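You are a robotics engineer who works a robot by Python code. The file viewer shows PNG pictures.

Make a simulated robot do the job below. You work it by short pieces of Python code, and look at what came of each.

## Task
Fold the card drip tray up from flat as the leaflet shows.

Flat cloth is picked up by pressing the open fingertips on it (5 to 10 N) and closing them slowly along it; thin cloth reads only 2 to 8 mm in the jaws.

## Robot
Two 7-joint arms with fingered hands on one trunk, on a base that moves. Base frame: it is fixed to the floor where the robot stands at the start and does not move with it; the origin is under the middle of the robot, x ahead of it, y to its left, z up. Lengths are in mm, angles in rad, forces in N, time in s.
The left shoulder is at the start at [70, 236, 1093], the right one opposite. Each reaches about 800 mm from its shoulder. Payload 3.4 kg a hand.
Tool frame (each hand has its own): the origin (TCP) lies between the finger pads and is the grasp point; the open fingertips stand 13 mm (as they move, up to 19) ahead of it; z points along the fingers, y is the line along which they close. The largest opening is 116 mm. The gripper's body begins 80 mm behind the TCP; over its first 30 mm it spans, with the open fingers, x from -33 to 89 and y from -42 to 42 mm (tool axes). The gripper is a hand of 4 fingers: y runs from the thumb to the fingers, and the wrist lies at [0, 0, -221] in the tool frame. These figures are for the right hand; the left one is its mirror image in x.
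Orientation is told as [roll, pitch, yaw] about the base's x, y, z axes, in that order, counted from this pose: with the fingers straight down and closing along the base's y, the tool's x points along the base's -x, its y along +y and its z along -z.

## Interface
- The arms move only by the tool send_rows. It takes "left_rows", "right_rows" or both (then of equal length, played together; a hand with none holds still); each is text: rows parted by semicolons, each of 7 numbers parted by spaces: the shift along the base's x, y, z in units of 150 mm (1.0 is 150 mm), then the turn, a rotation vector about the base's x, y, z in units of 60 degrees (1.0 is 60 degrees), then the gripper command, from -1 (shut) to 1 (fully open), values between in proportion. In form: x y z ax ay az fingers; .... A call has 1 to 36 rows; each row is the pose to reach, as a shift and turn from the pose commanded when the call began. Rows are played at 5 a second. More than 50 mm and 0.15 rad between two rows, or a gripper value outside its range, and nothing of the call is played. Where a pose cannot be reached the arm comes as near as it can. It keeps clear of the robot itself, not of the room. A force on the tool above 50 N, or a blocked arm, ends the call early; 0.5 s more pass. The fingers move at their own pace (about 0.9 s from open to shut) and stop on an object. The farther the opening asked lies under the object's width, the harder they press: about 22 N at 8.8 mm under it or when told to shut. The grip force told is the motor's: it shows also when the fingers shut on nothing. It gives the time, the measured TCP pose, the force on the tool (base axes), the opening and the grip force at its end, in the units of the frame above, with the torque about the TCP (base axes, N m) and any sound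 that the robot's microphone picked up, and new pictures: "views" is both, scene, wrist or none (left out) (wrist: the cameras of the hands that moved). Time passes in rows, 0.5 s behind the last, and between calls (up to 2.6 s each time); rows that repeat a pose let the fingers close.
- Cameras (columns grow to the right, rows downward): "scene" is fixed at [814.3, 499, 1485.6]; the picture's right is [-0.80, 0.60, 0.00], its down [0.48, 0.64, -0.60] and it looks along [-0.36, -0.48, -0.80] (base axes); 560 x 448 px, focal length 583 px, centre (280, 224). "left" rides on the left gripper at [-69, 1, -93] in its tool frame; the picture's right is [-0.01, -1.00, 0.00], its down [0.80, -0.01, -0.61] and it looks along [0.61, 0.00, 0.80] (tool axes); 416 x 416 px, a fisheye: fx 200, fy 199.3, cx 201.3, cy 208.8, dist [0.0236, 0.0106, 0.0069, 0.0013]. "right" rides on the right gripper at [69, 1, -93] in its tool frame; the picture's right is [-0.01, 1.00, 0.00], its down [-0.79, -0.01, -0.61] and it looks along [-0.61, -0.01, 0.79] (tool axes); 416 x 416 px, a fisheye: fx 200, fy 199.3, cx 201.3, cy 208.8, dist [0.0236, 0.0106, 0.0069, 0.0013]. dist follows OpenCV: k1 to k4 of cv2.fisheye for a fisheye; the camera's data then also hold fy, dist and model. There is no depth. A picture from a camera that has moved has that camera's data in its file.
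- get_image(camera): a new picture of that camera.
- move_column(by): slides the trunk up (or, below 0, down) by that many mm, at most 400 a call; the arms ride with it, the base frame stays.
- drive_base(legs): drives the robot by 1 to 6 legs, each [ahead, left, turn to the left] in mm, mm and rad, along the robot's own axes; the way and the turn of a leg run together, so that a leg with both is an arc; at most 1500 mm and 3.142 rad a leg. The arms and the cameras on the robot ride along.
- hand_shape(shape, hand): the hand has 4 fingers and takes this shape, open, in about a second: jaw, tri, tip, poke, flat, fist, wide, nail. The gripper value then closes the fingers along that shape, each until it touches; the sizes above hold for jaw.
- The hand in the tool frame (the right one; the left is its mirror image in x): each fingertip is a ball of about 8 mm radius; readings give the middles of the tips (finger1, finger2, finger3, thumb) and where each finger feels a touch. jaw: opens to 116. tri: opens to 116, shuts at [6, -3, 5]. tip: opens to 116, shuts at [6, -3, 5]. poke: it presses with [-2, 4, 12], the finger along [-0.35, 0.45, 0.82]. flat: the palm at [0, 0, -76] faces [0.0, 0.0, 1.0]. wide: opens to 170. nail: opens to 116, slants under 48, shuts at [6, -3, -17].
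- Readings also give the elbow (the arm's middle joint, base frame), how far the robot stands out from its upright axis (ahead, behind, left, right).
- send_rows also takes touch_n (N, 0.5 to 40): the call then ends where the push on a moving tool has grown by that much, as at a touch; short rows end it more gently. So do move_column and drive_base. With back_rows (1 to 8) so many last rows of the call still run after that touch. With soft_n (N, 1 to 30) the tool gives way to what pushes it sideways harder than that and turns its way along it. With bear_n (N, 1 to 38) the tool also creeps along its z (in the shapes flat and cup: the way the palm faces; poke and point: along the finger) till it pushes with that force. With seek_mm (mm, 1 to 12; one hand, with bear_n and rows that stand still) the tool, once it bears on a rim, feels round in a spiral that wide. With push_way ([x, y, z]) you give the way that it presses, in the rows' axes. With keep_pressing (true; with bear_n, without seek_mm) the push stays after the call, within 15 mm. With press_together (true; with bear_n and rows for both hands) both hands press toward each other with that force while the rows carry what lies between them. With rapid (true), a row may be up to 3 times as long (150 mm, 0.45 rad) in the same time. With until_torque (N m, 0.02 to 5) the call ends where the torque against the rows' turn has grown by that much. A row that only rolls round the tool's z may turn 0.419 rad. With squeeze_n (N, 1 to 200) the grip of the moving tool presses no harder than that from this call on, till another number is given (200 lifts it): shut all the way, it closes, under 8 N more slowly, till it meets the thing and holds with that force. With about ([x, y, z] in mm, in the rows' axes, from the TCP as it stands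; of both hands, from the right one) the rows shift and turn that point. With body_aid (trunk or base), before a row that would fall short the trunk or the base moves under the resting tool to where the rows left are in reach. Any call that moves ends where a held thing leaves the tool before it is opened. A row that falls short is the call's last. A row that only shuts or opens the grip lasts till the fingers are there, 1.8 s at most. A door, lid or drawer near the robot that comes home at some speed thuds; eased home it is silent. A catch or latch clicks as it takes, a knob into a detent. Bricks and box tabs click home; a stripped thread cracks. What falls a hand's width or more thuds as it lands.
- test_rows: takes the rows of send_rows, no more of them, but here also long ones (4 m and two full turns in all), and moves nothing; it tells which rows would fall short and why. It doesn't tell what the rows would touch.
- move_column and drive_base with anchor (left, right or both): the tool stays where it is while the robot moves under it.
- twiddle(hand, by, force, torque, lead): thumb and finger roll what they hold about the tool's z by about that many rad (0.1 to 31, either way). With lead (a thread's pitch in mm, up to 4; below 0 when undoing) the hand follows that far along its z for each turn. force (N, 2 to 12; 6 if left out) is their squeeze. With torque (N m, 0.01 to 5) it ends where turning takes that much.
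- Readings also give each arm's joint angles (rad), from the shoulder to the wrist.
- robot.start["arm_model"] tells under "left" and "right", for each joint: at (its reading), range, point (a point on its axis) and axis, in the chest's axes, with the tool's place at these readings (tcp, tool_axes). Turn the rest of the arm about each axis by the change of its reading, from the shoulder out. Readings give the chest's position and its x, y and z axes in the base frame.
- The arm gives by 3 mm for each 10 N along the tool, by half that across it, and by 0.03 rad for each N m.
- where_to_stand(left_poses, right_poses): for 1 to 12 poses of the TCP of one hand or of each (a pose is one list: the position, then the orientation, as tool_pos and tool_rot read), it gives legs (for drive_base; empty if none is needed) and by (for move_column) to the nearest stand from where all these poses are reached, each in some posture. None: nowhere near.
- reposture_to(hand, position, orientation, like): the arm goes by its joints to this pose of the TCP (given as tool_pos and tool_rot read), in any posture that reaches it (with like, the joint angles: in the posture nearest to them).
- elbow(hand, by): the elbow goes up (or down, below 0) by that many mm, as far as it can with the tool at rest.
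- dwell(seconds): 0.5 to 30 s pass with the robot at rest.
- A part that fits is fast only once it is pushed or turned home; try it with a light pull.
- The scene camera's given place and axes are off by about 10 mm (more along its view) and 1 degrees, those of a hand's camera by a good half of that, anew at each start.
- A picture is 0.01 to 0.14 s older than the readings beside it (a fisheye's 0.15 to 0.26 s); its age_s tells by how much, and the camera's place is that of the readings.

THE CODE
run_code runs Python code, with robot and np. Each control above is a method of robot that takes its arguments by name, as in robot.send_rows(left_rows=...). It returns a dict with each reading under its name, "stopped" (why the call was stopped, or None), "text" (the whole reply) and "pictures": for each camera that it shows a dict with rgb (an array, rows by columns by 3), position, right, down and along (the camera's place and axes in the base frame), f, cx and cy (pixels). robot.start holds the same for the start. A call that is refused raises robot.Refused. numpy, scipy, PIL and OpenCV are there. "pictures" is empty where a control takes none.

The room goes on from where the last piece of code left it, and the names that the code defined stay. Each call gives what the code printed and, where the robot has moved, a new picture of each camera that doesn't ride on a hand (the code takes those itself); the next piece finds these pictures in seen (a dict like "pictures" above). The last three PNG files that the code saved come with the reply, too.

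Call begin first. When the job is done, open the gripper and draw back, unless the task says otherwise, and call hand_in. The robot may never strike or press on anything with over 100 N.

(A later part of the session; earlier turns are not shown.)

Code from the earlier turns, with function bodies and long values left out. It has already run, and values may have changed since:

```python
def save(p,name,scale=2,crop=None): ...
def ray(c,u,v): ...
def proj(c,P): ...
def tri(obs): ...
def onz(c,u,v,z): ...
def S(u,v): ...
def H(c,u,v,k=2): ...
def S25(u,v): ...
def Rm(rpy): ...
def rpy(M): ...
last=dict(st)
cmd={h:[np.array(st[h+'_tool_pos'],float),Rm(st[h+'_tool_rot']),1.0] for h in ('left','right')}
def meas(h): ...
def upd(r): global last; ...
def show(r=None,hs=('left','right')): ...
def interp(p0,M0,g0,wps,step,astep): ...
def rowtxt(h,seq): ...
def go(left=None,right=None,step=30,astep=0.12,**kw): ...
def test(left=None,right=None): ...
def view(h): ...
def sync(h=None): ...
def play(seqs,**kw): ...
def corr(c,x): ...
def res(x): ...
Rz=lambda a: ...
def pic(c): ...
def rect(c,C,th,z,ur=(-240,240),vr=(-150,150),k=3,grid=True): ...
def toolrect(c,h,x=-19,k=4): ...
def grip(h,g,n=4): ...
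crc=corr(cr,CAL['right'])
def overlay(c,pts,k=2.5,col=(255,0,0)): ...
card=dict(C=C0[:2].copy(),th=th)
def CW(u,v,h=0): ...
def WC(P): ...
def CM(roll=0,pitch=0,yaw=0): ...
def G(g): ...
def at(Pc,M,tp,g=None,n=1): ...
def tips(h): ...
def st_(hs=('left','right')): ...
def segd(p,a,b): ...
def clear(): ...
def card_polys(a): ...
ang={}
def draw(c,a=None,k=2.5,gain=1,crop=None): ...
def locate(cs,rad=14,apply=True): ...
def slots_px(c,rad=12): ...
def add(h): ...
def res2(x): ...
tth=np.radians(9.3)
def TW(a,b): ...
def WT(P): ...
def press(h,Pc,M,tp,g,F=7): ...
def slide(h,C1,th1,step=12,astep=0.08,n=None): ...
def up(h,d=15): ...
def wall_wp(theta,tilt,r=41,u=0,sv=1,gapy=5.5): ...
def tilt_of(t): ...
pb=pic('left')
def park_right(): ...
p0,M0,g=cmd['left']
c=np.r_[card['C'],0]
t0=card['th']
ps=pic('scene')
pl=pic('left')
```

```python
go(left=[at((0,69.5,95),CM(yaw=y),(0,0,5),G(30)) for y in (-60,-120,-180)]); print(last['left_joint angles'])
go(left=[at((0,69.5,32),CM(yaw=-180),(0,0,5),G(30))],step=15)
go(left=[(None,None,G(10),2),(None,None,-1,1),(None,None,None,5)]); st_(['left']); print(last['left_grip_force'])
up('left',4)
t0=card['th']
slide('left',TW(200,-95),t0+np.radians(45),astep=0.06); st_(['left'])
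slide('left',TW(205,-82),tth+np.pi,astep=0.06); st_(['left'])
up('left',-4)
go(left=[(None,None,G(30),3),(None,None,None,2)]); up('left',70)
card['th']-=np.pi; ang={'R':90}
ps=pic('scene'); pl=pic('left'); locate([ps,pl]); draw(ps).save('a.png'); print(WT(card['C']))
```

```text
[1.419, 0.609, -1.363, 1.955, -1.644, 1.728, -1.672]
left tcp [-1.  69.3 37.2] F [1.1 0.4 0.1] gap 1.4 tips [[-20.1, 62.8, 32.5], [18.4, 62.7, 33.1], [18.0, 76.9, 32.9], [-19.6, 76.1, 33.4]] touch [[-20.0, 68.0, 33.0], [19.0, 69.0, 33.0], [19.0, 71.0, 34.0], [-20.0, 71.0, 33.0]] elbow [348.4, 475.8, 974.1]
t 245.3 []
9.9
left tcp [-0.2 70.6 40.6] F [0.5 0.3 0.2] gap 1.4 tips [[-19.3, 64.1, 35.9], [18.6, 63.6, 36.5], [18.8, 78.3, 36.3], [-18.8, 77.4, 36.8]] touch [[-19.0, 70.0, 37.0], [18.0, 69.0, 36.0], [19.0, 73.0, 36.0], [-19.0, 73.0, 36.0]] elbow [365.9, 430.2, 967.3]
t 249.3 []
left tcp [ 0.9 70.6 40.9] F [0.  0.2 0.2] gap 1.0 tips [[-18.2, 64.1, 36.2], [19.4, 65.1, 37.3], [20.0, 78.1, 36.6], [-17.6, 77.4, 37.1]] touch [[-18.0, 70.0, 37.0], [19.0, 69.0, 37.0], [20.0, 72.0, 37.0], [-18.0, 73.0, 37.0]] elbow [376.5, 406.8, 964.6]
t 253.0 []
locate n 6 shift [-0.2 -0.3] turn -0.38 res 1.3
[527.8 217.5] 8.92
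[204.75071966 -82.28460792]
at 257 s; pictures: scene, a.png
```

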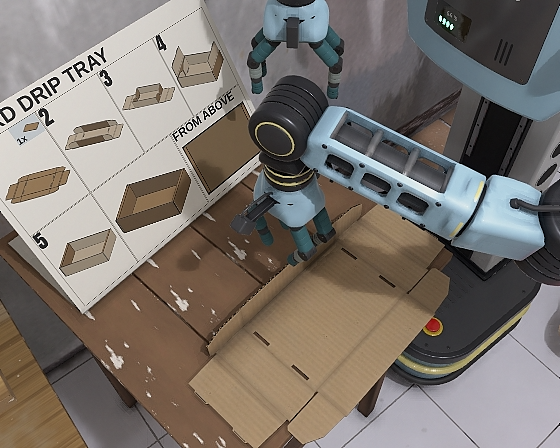

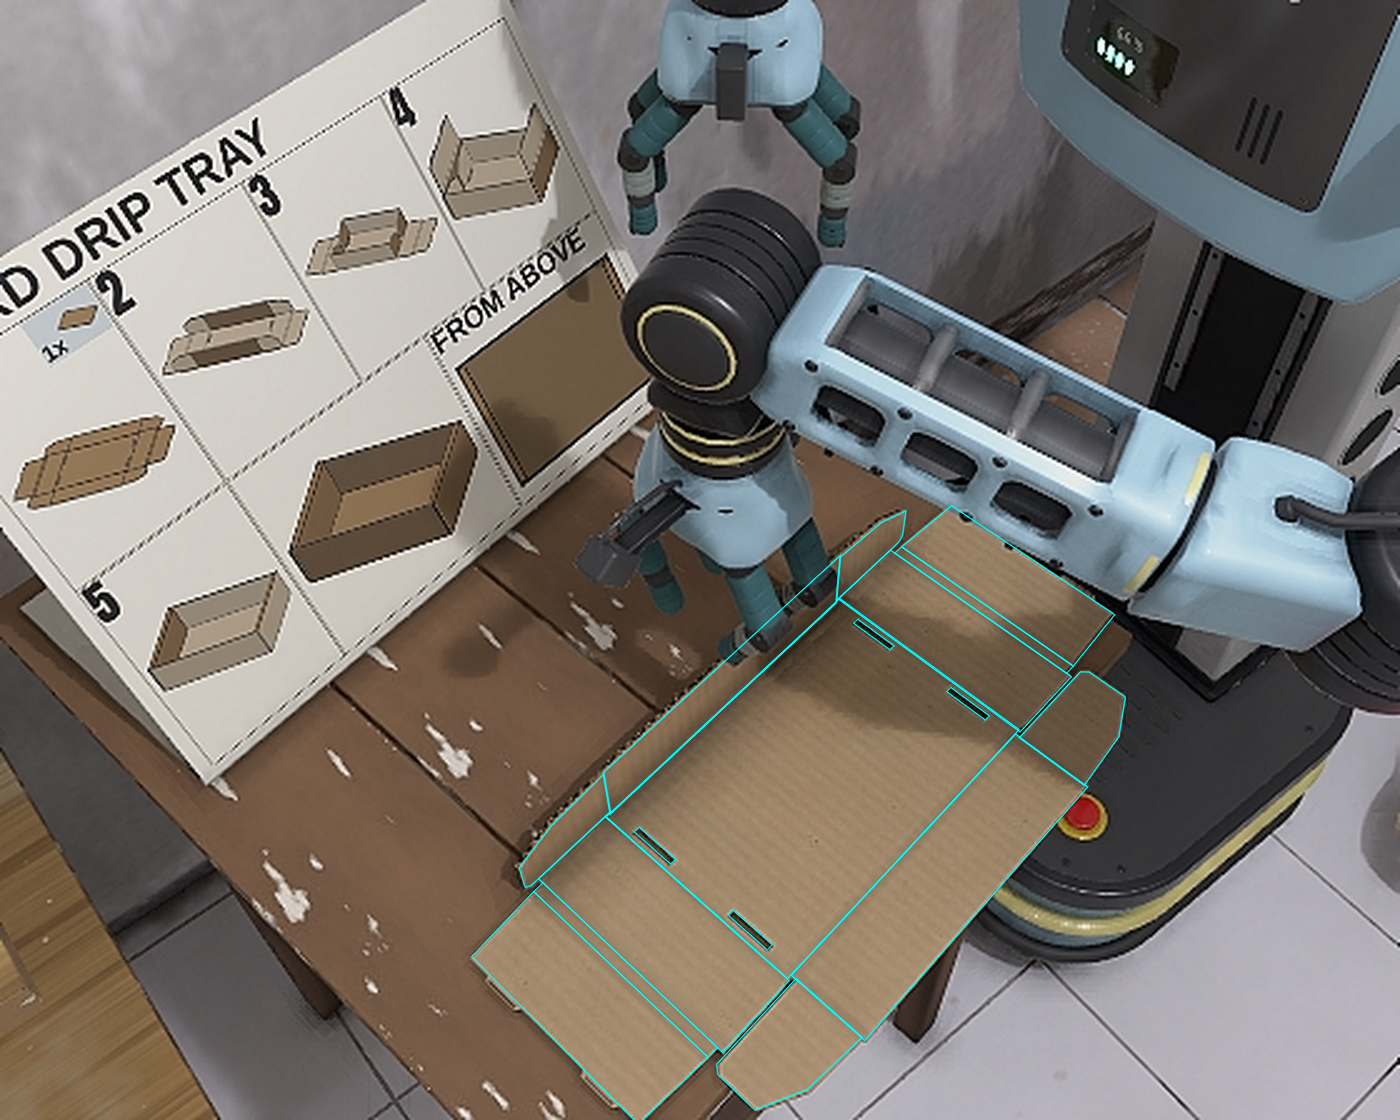

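```python
go(left=[at((0,150,130),CM(roll=-30),(0,0,5),G(2)),at((0,230,90),CM(roll=-60),(0,0,5),G(2))])
go(right=[at((-40,-60,140),CM(yaw=70),(0,0,5),G(90))]); print(clear(),last['right_elbow'])
go(right=[at((0,-8,80),CM(yaw=90),(0,0,5),G(90))]); print(clear(),last['right_elbow'])
press('right',(0,-8),CM(yaw=90),(0,0,5),G(90),14); st_(['right']); print(clear())
locate([pic('scene'),pic('right')],rad=8)
w0=wall_wp(-28,85,r=46); pre=(w0[0]+Rz(card['th'])@np.array([0,60,0]),w0[1],G(2))
go(left=[pre]); go(left=[w0],step=15)
go(left=[wall_wp(t,tilt_of(t)) for t in (-10,0,15,30,45,60)]+[(None,None,None,2)],step=5); st_(['left'])
go(left=[wall_wp(t,tilt_of(t)) for t in (75,90,105,115,125,132)]+[(None,None,None,6)],step=5); st_()
go(left=[wall_wp(t,tilt_of(t)) for t in (120,105,90,75,60)]+[(None,None,None,3)],step=6)
upd(robot.dwell(seconds=2))
ang['L']=90; ps=pic('scene'); pr=pic('right'); locate([ps,pr],rad=8); draw(pic('left')).save('b.png'); draw(ps,k=4,crop=(170,180,480,448)).save('c.png')
```

```text
176 [373.9, -126.7, 1121.9]
193 [378.0, -55.1, 1071.7]
pressed h 1.5 F 15.6
right tcp [ 0.4 -9.7 11.5] F [ 1.6 -0.6 15.6] gap 91.5 tips [[-53.2, -28.5, 6.8], [-52.5, 8.9, 6.0], [53.7, 9.0, 5.6], [53.7, -28.3, 5.8]] touch [[-57.0, -29.0, -0.0], [-57.0, 7.0, -1.0], [58.0, 8.0, -1.0], [58.0, -30.0, 0.0]] elbow [376.0, -46.9, 1028.0]
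t 269.0 []
186
locate n 5 shift [0.1 0.2] turn 0.24 res 0.7
[527.9 217.6] 9.16
left tcp [ -0.7 105.3  24.6] F [-0.2  3.3 -4.4] gap 0.1 tips [[18.4, 103.2, 17.7], [-18.8, 101.8, 17.5], [-19.5, 100.6, 26.9], [18.8, 100.3, 27.4]] touch None elbow [201.3, 582.5, 933.6]
t 276.6 []
left tcp [-1.4 52.8 42.8] F [-0.1  5.8  1.2] gap 0.1 tips [[17.6, 52.2, 35.6], [-19.6, 51.1, 35.1], [-20.6, 46.0, 45.0], [18.1, 47.2, 44.4]] touch None elbow [219.7, 581.5, 954.9]
right tcp [ 0.3 -9.9 11.3] F [-1.2 -2.9 13.6] gap 90.2 tips [[-52.6, -28.4, 7.0], [-52.7, 10.2, 5.9], [53.7, 8.6, 5.5], [53.3, -28.6, 6.0]] touch [[-57.0, -27.0, -1.0], [-57.0, 9.0, -1.0], [59.0, 9.0, -0.0], [58.0, -29.0, -0.0]] elbow [375.1, -50.0, 1031.1]
t 280.9 []
locate n 3 shift [ 0.5 -0.1] turn 0.07 res 1.2
[528.5 217.6] 9.23
at 286 s; pictures: scene, b.png, c.png
```

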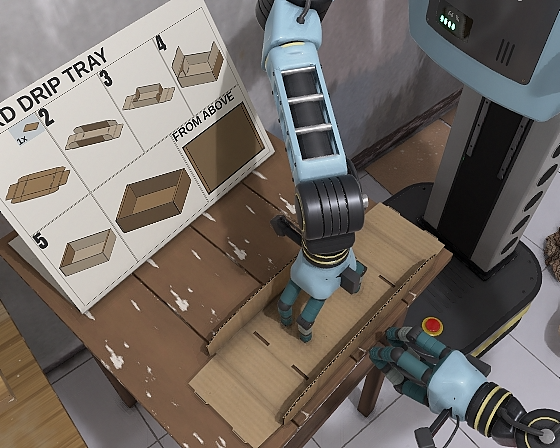

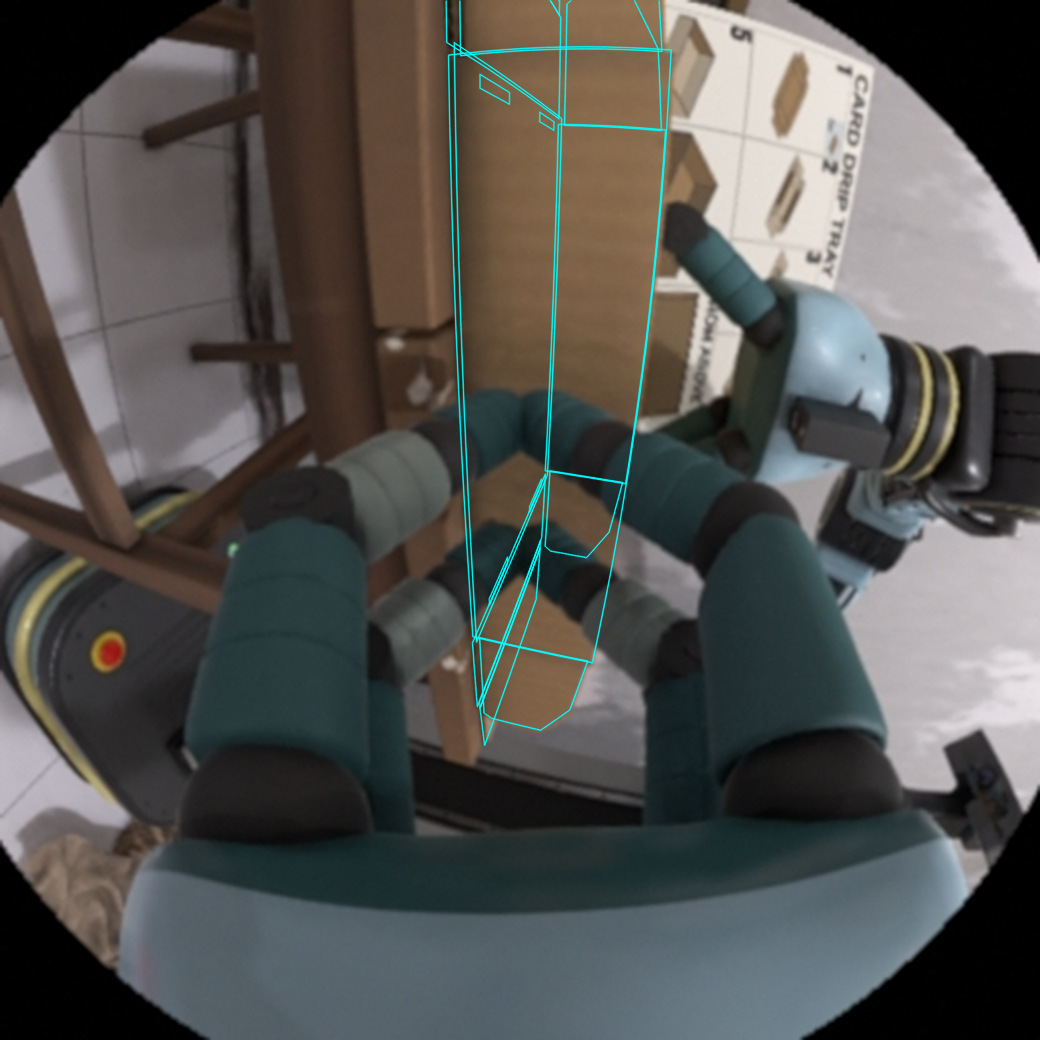

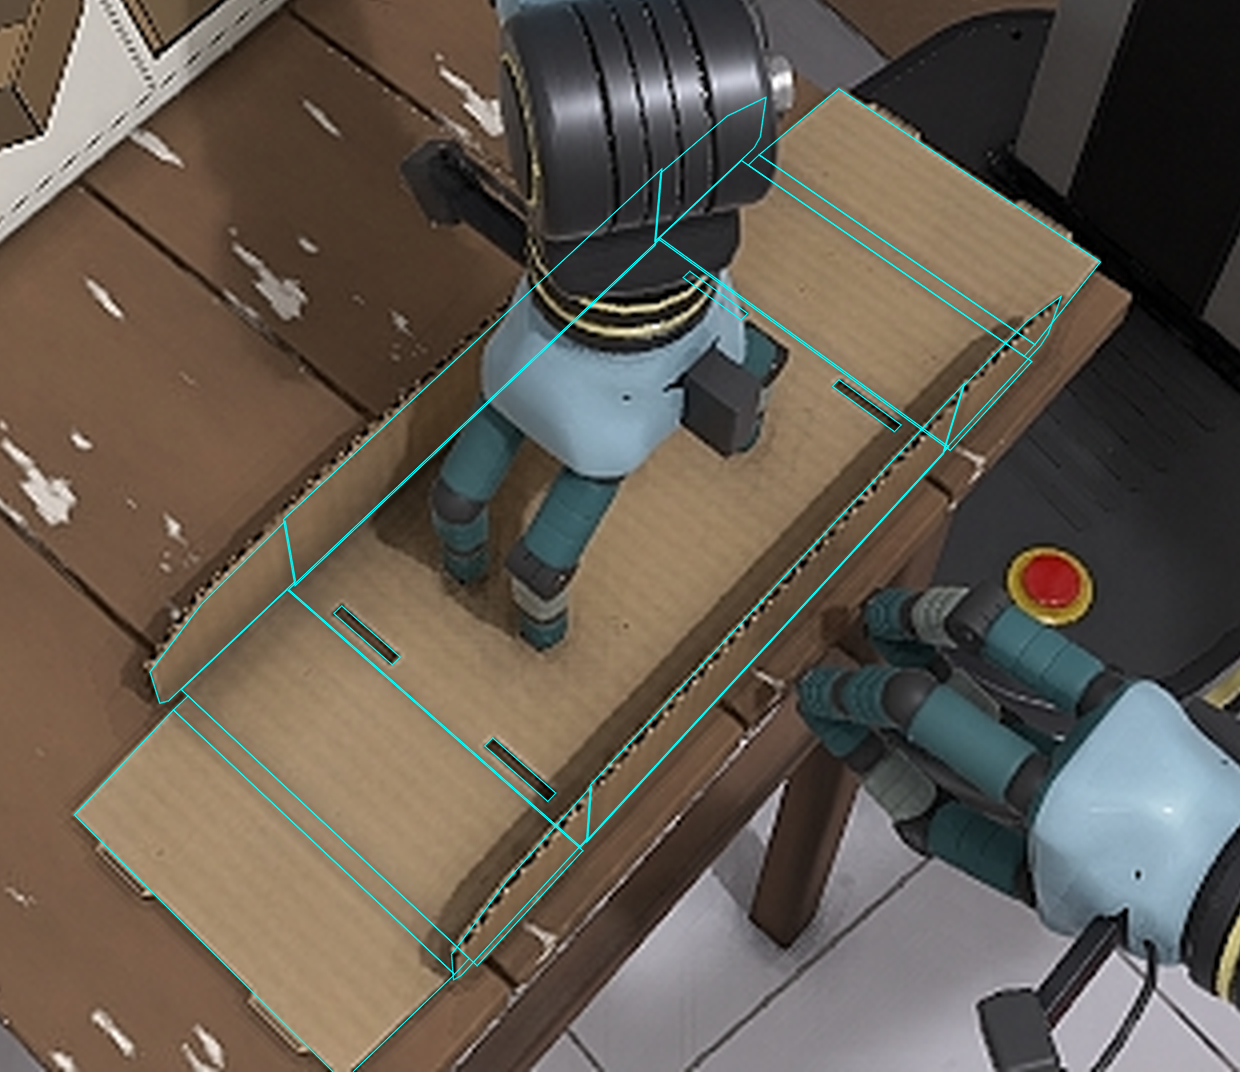

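```python
def park_right():
    go(right=[([400,30,900],Rm([0,0,0.5]),G(50))]); print('clear',clear(),last['right_elbow'])
def pinch(u,v,yaw,h=32):
    go(left=[at((u,v,100),CM(yaw=yaw),(0,0,5),G(30))])
    go(left=[at((u,v,h),CM(yaw=yaw),(0,0,5),G(30))],step=15)
    go(left=[(None,None,G(10),2),(None,None,-1,1),(None,None,None,5)],squeeze_n=10); st_(['left'])
def unpinch():
    go(left=[(None,None,G(30),3),(None,None,None,2)]); up('left',70)
up('right',110); park_right()
go(left=[at((0,150,100),CM(roll=-45),(0,0,5),G(30))])
pinch(0,69.5,0); up('left',4)
t0=card['th']
slide('left',TW(200,-100),t0-np.radians(45),astep=0.06); st_(['left'])
slide('left',TW(195,-108),tth-np.pi/2,astep=0.06); st_(['left'])
up('left',-4); unpinch()
card['th']+=np.pi
ps=pic('scene'); pl=pic('left'); locate([ps,pl]); draw(ps).save('a.png'); print(WT(card['C']))
```

```text
clear 201 [313.2, -261.5, 1171.8]
left tcp [-0.1 68.  39.8] F [1.2 0.7 0.4] gap 0.2 tips [[18.0, 74.0, 35.9], [-19.0, 75.0, 35.4], [-18.9, 61.6, 35.8], [19.2, 62.7, 35.8]] touch [[19.0, 70.0, 35.0], [-19.0, 70.0, 36.0], [-19.0, 67.0, 36.0], [20.0, 67.0, 36.0]] elbow [316.5, 517.7, 976.0]
t 299.7 []
left tcp [ 0.6 68.  42.4] F [ 0.1 -0.5 -1.3] gap 0.2 tips [[18.6, 74.1, 38.5], [-18.4, 74.8, 38.0], [-18.2, 61.4, 38.4], [19.9, 62.9, 38.4]] touch [[19.0, 70.0, 38.0], [-19.0, 70.0, 38.0], [-19.0, 67.0, 39.0], [20.0, 67.0, 39.0]] elbow [349.5, 472.8, 980.6]
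t 303.6 []
left tcp [ 1.2 69.2 41.9] F [-1.1 -0.7 -0.5] gap 0.0 tips [[19.2, 75.3, 38.1], [-17.8, 76.0, 37.4], [-17.6, 62.6, 37.8], [19.8, 62.4, 37.8]] touch [[21.0, 71.0, 38.0], [-18.0, 71.0, 37.0], [-18.0, 68.0, 38.0], [21.0, 68.0, 38.0]] elbow [374.2, 419.3, 984.2]
t 307.0 []
locate n 4 shift [0.2 1.8] turn 0.05 res 1.0
[520.6 190.5] 99.35
[ 193.25 -107.75]
at 312 s; pictures: scene, a.png
```

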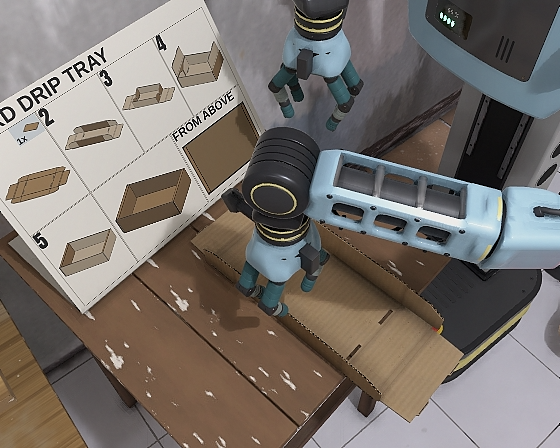

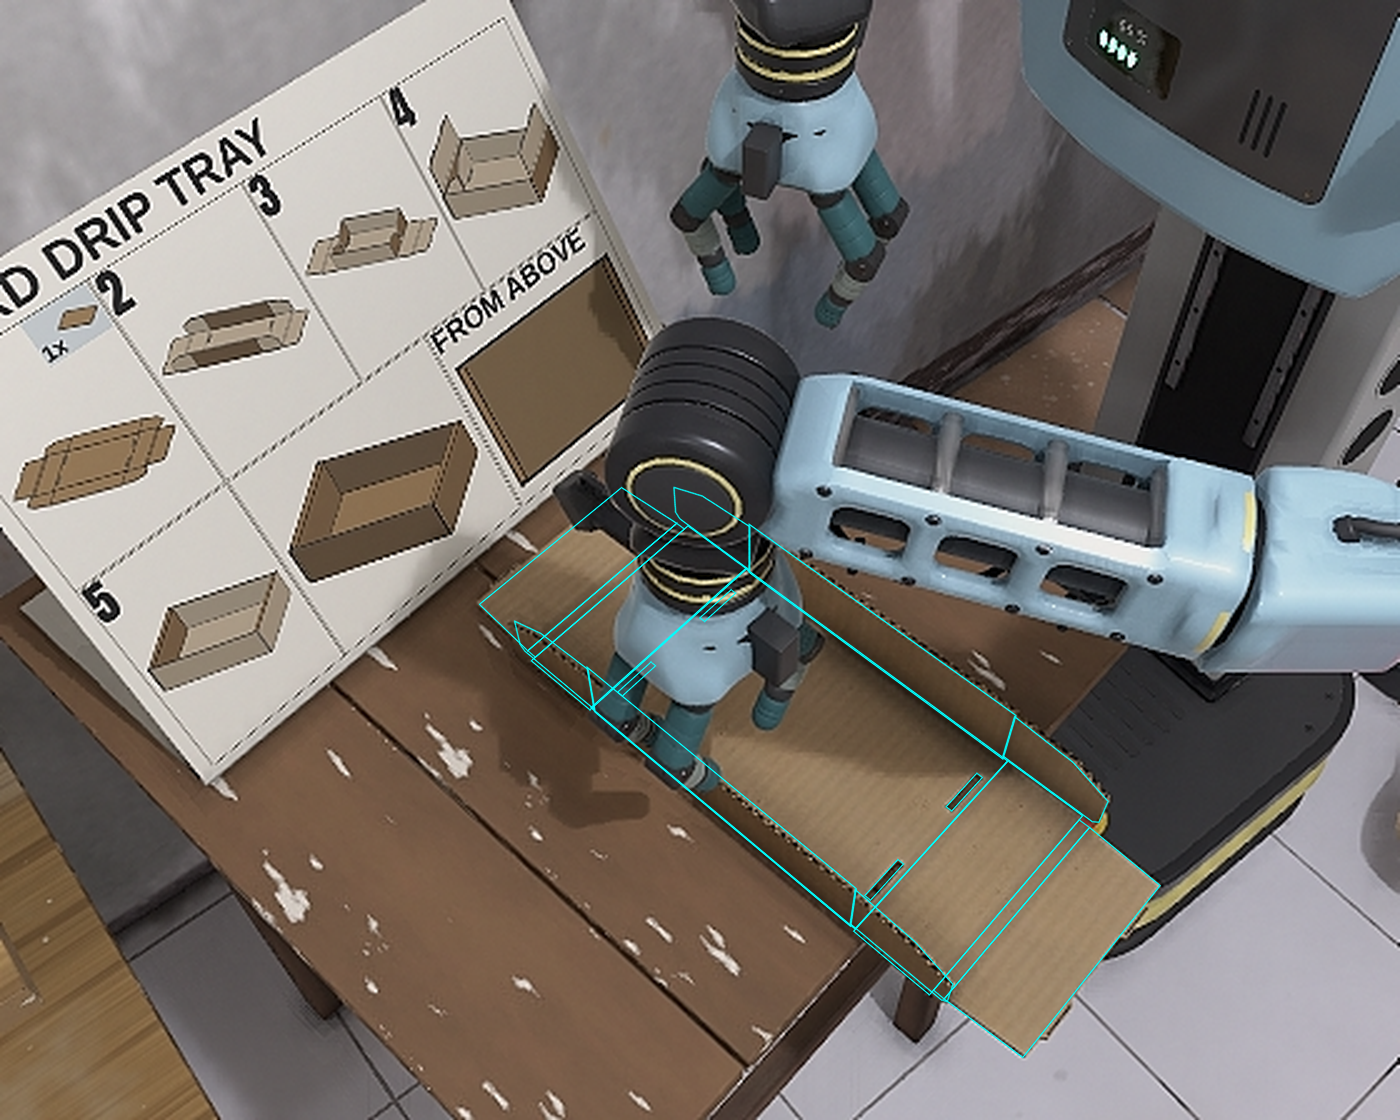

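```python
go(left=[at((120,-30,140),CM(yaw=-120),(0,0,5),G(60)),at((200,0,130),CM(yaw=-60),(0,0,5),G(100)),at((200,0,110),CM(yaw=0),(0,0,5),1)]); print(last['left_joint angles'])
MHo=CM(yaw=-90)
go(right=[at((-60,30,130),MHo,(0,0,5),G(50))]); print(clear(),last['right_elbow'])
go(right=[at((-42,0,70),MHo,(0,0,5),G(50))]); print(clear(),last['right_elbow'])
press('right',(-42,0),MHo,(0,0,5),G(50),14); st_(['right']); print(clear(),last['right_joint angles'])
upd(robot.hand_shape(shape='wide',hand='left')); cmd['left'][2]=1
for g in [0.0,-0.5,0.4,0.7,1]:
    go(left=[(None,None,g,1),(None,None,None,5)]); print(g,last['left_finger_gap'],last['left_fingertips'])
go(left=[at((163,0,70),CM(),(0,0,-12),1)]); st_(['left'])
ps=pic('scene'); pl=pic('left'); locate([ps,pl,pic('right')],rad=8); draw(pl).save('a.png')
```

```text
[1.342, 1.147, -1.237, 1.939, -1.613, 1.723, 0.935]
190 [369.6, -145.0, 1146.7]
173 [379.7, -108.8, 1106.8]
pressed h 3.2 F 14.6
right tcp [-44.   -0.9  13.2] F [ 0.3  2.5 14.6] gap 49.5 tips [[-10.6, 18.4, 8.5], [-10.9, -19.8, 8.5], [-77.1, -19.6, 8.3], [-77.1, 18.0, 8.0]] touch [[-9.0, 18.0, 0.0], [-9.0, -20.0, -0.0], [-80.0, -20.0, -1.0], [-80.0, 18.0, -1.0]] elbow [385.2, -95.2, 1070.5]
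t 326.7 []
158 [1.752, -0.047, -2.101, 1.225, -1.189, 1.145, 2.548]
0.0 85.9 [[-19.2, 50.1, 5.1], [19.3, 50.2, 4.7], [19.3, -50.0, 4.8], [-16.8, -49.8, 5.2]]
-0.5 42.2 [[-19.0, 29.2, 5.3], [18.9, 29.2, 5.4], [18.3, -29.0, 4.6], [-17.5, -28.4, 4.8]]
0.4 115.5 [[-19.0, 67.0, 4.5], [19.3, 67.8, 3.6], [19.3, -66.3, 4.0], [-18.5, -67.9, 3.7]]
0.7 144.0 [[-18.8, 80.3, -3.9], [19.4, 80.5, -3.2], [19.1, -79.3, -3.9], [-18.1, -80.3, -4.0]]
1 169.7 [[-19.0, 95.7, -13.8], [19.1, 94.5, -12.7], [19.3, -92.7, -12.2], [-18.1, -93.9, -13.9]]
left tcp [161.1   1.   56.3] F [ 0.3 -0.5  0. ] gap 169.7 tips [[180.4, 96.6, 70.6], [142.3, 95.5, 69.5], [141.6, -91.7, 68.0], [179.0, -93.0, 69.7]] touch None elbow [275.9, 559.0, 995.5]
t 341.3 []
locate n 5 shift [-0.9  0.4] turn -0.52 res 2.7
[520.3 189.5] 98.83
at 341 s; pictures: scene, a.png
```

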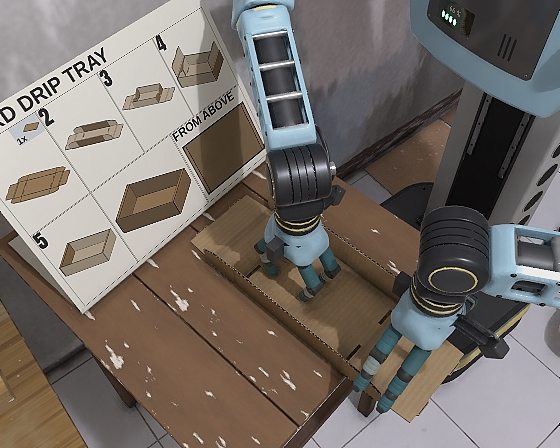

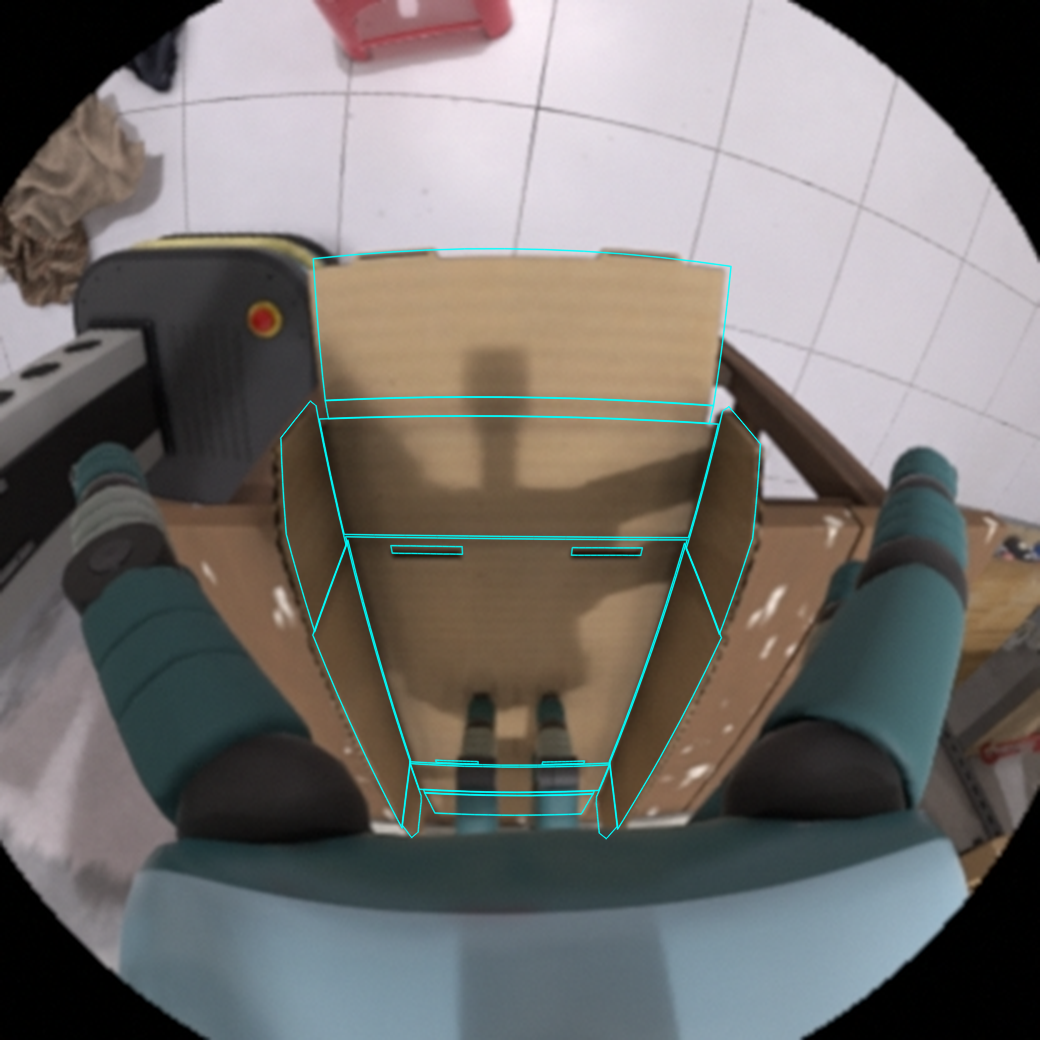

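```python
GW=lambda gap: gap/85-1
def earwp(ulead,gap,n=1,h=24): return at((ulead+19,0,h),CM(),(0,0,0),GW(gap),n)
go(left=[earwp(147,170,3)],step=12); st_(['left'])
go(left=[earwp(147,150,2),earwp(148,130,3),earwp(148,110,3),earwp(146,90,3),earwp(141,70,3),(None,None,None,3)],squeeze_n=15); st_(['left'])
ang.update(Lf=42,Rf=42); draw(pic('left')).save('a.png')
go(left=[earwp(133,52,3),earwp(126,44,2),earwp(110,44,4),(None,None,None,3)]); st_()
ang.update(Lf=90,Rf=90); draw(pic('left')).save('b.png')
```

```text
left tcp [165.    0.2  24.6] F [0.8 0.1 0.7] gap 169.7 tips [[184.1, 95.8, 39.1], [146.0, 94.6, 37.9], [145.6, -92.6, 36.1], [183.0, -93.8, 37.9]] touch None elbow [271.6, 559.6, 984.1]
t 342.6 []
left tcp [158.7   1.4  23.4] F [ 1.4 -0.   0. ] gap 73.7 tips [[177.4, 43.8, 18.1], [139.2, 52.0, 19.1], [140.3, -49.2, 18.6], [176.9, -41.8, 17.7]] touch None elbow [273.0, 556.5, 982.1]
t 348.5 []
left tcp [129.2  -0.4  23.4] F [ 2.   0.2 -0.1] gap 44.9 tips [[148.2, 29.4, 18.3], [110.4, 30.2, 19.2], [110.2, -30.8, 19.3], [147.3, -30.2, 18.6]] touch [None, [102.0, 38.0, 40.0], [102.0, -40.0, 42.0], None] elbow [295.8, 541.4, 981.4]
right tcp [-41.7  -2.7  12.8] F [-0.2  0.3 13.6] gap 50.7 tips [[-7.9, 16.8, 7.6], [-7.6, -20.7, 8.0], [-75.4, -21.7, 7.8], [-75.5, 15.9, 7.7]] touch [[-5.0, 15.0, -2.0], [-4.0, -22.0, -2.0], [-78.0, -23.0, -1.0], [-78.0, 14.0, -0.0]] elbow [383.0, -97.0, 1069.0]
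t 351.5 []
at 352 s; pictures: scene, a.png, b.png
```

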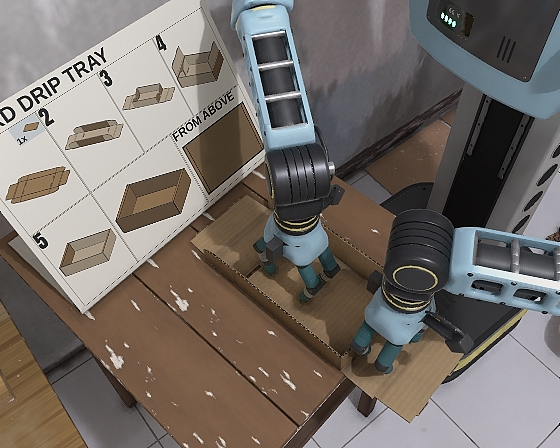

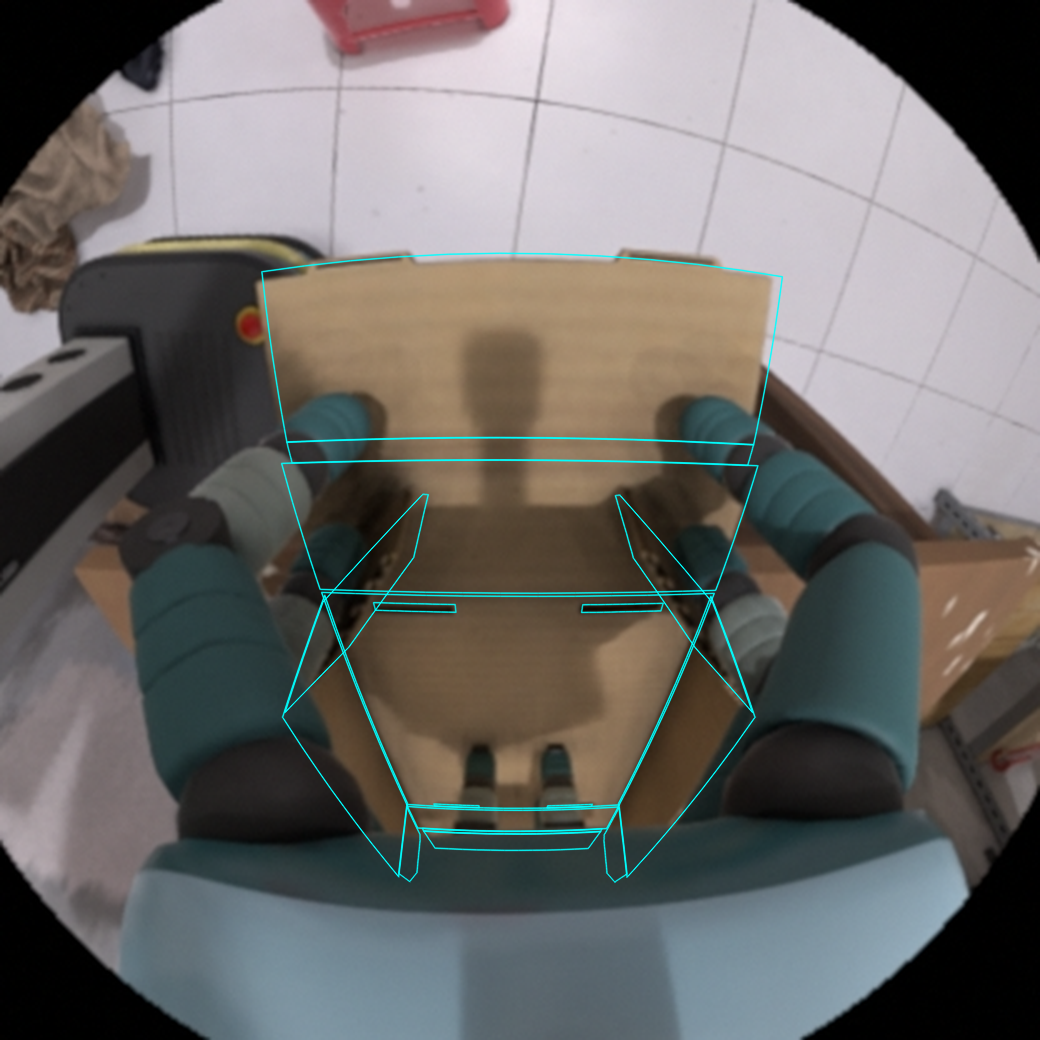

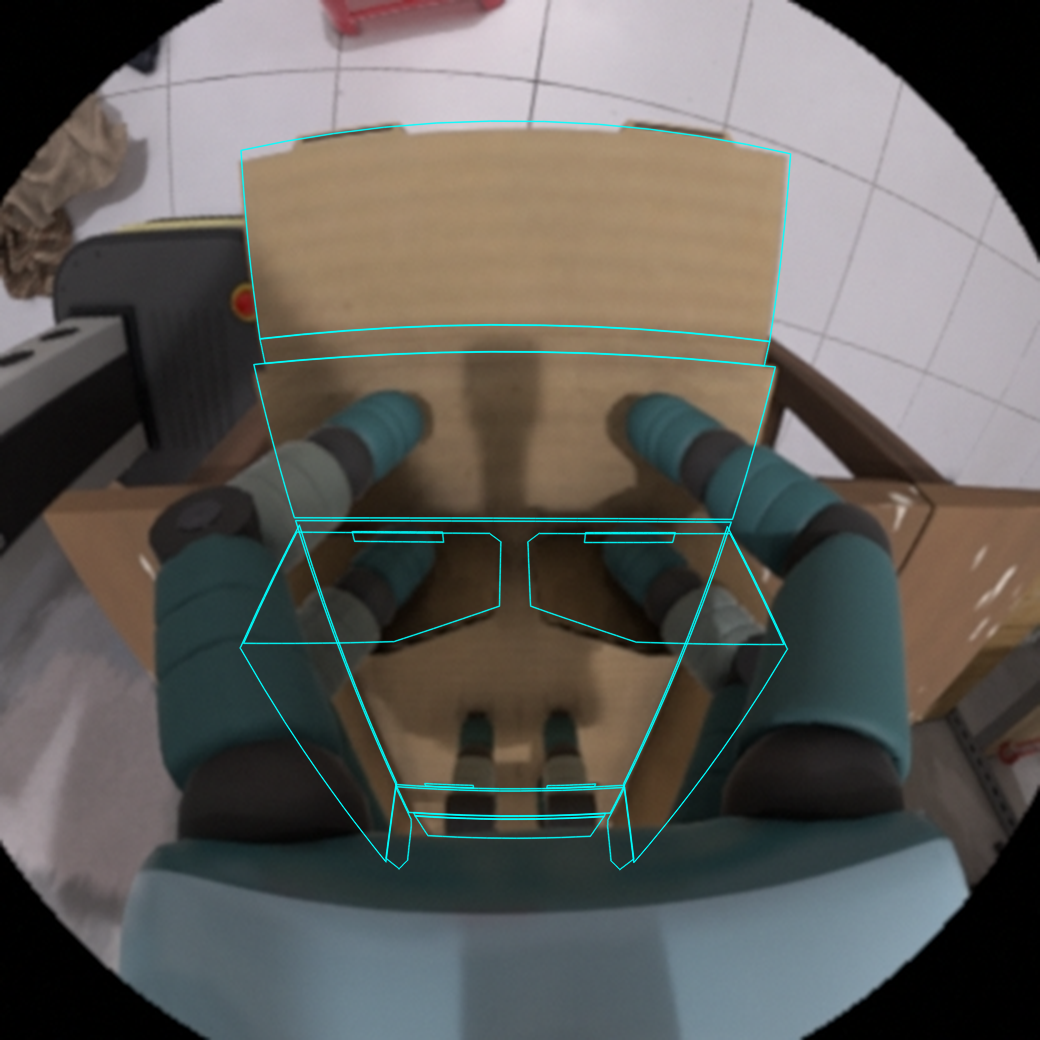

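```python
go(left=[earwp(98,44,4),earwp(88,44,4),(None,None,None,6)]); st_()
ang.update(Lf=125,Rf=125); draw(pic('left'),gain=1.3).save('a.png')
go(left=[earwp(140,44,8),earwp(140,44,3,h=80)]); upd(robot.dwell(seconds=1))
ang.update(Lf=85,Rf=85); pl=pic('left'); ps=pic('scene'); locate([pl,ps,pic('right')],rad=6); draw(pl,gain=1.3).save('b.png')
```

```text
left tcp [107.9   1.4  24.5] F [ 1.3 -0.2  1.1] gap 44.4 tips [[126.8, 31.3, 19.5], [89.0, 32.2, 19.6], [89.0, -29.3, 18.9], [126.2, -28.3, 19.6]] touch [None, [84.0, 49.0, 47.0], [83.0, -48.0, 46.0], None] elbow [306.4, 525.4, 975.4]
right tcp [-41.8  -2.6  12.8] F [-0.6  0.2 13.3] gap 49.0 tips [[-9.1, 17.0, 6.6], [-11.5, -21.7, 7.6], [-74.3, -23.1, 8.1], [-75.6, 16.0, 7.7]] touch [[-6.0, 16.0, -1.0], [-7.0, -20.0, -1.0], [-77.0, -21.0, -1.0], [-79.0, 16.0, -0.0]] elbow [383.0, -97.0, 1069.0]
t 355.0 []
locate n 2 shift [ 0.2 -0.8] turn 0.0 res 2.0
[521.  189.9] 98.83
at 359 s; pictures: scene, a.png, b.png
```

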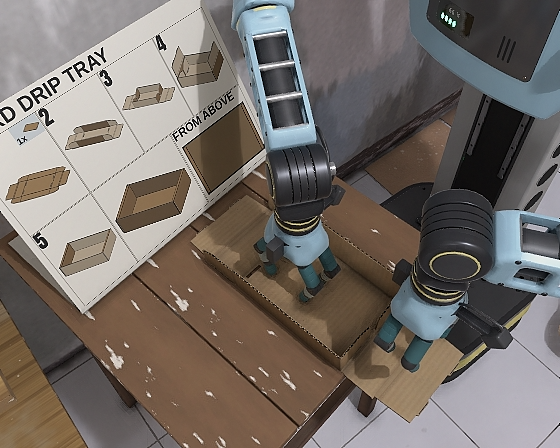

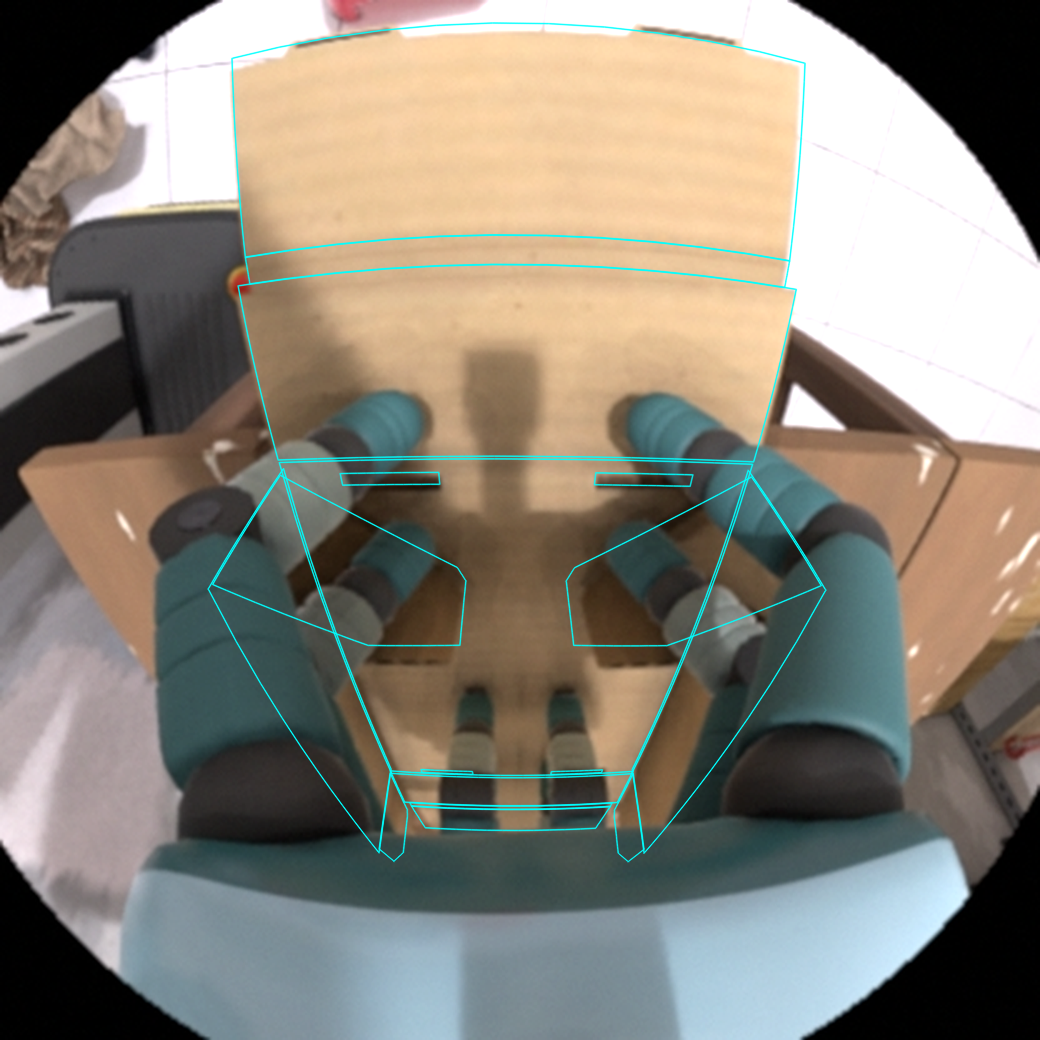

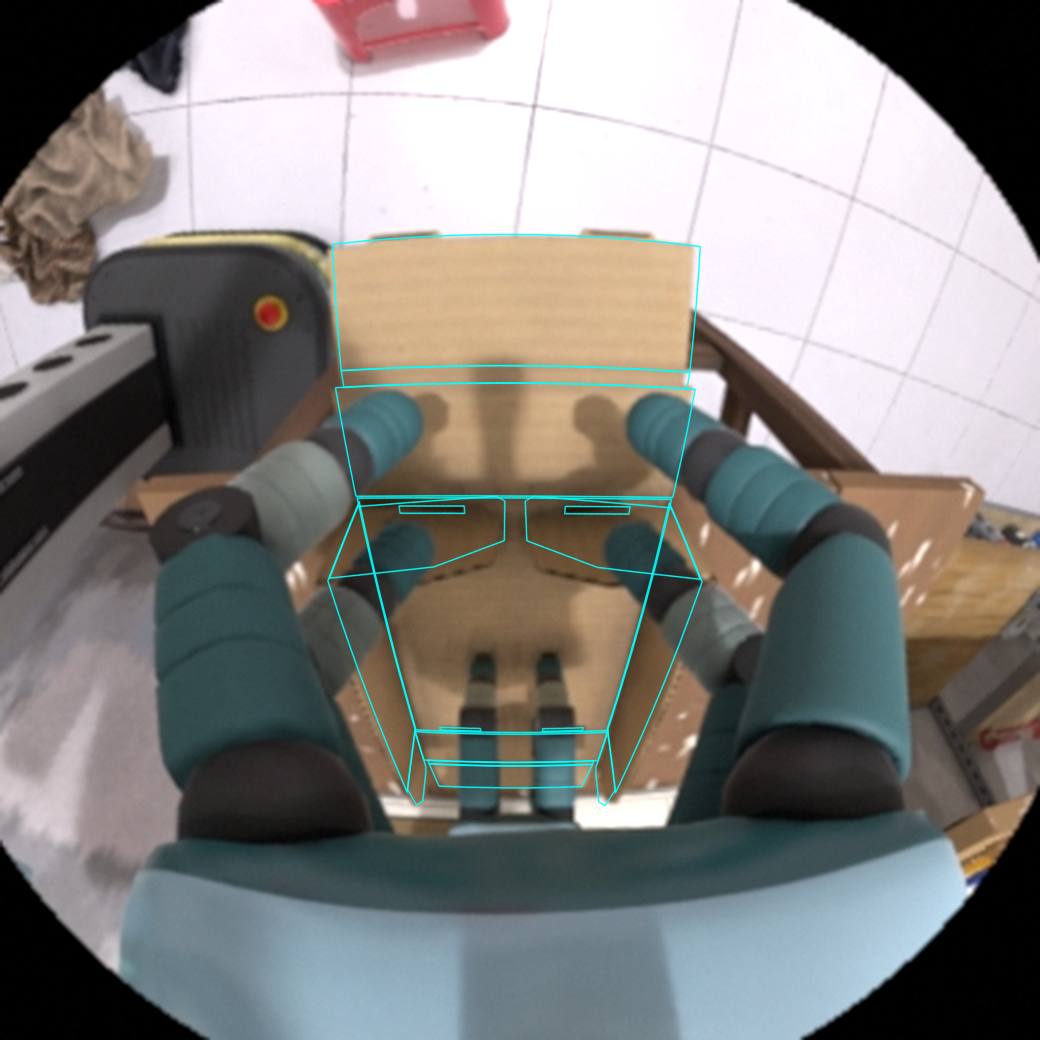

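```python
go(left=[at((125,0,100),CM(),(0,0,0),1,5),(None,None,None,3)]); pl=pic('left')
go(left=[at((260,60,120),CM(),(0,0,0),1)]); ps=pic('scene'); pr=pic('right')
ang.update(Lf=90,Rf=90)
draw(pl,k=5,crop=(110,140,300,300)).save('a.png'); draw(ps,k=7,crop=(290,250,470,430)).save('b.png'); save(ps,'c.png',7,(290,250,470,430))
```

```text
at 362 s; pictures: scene, a.png, b.png, c.png
```

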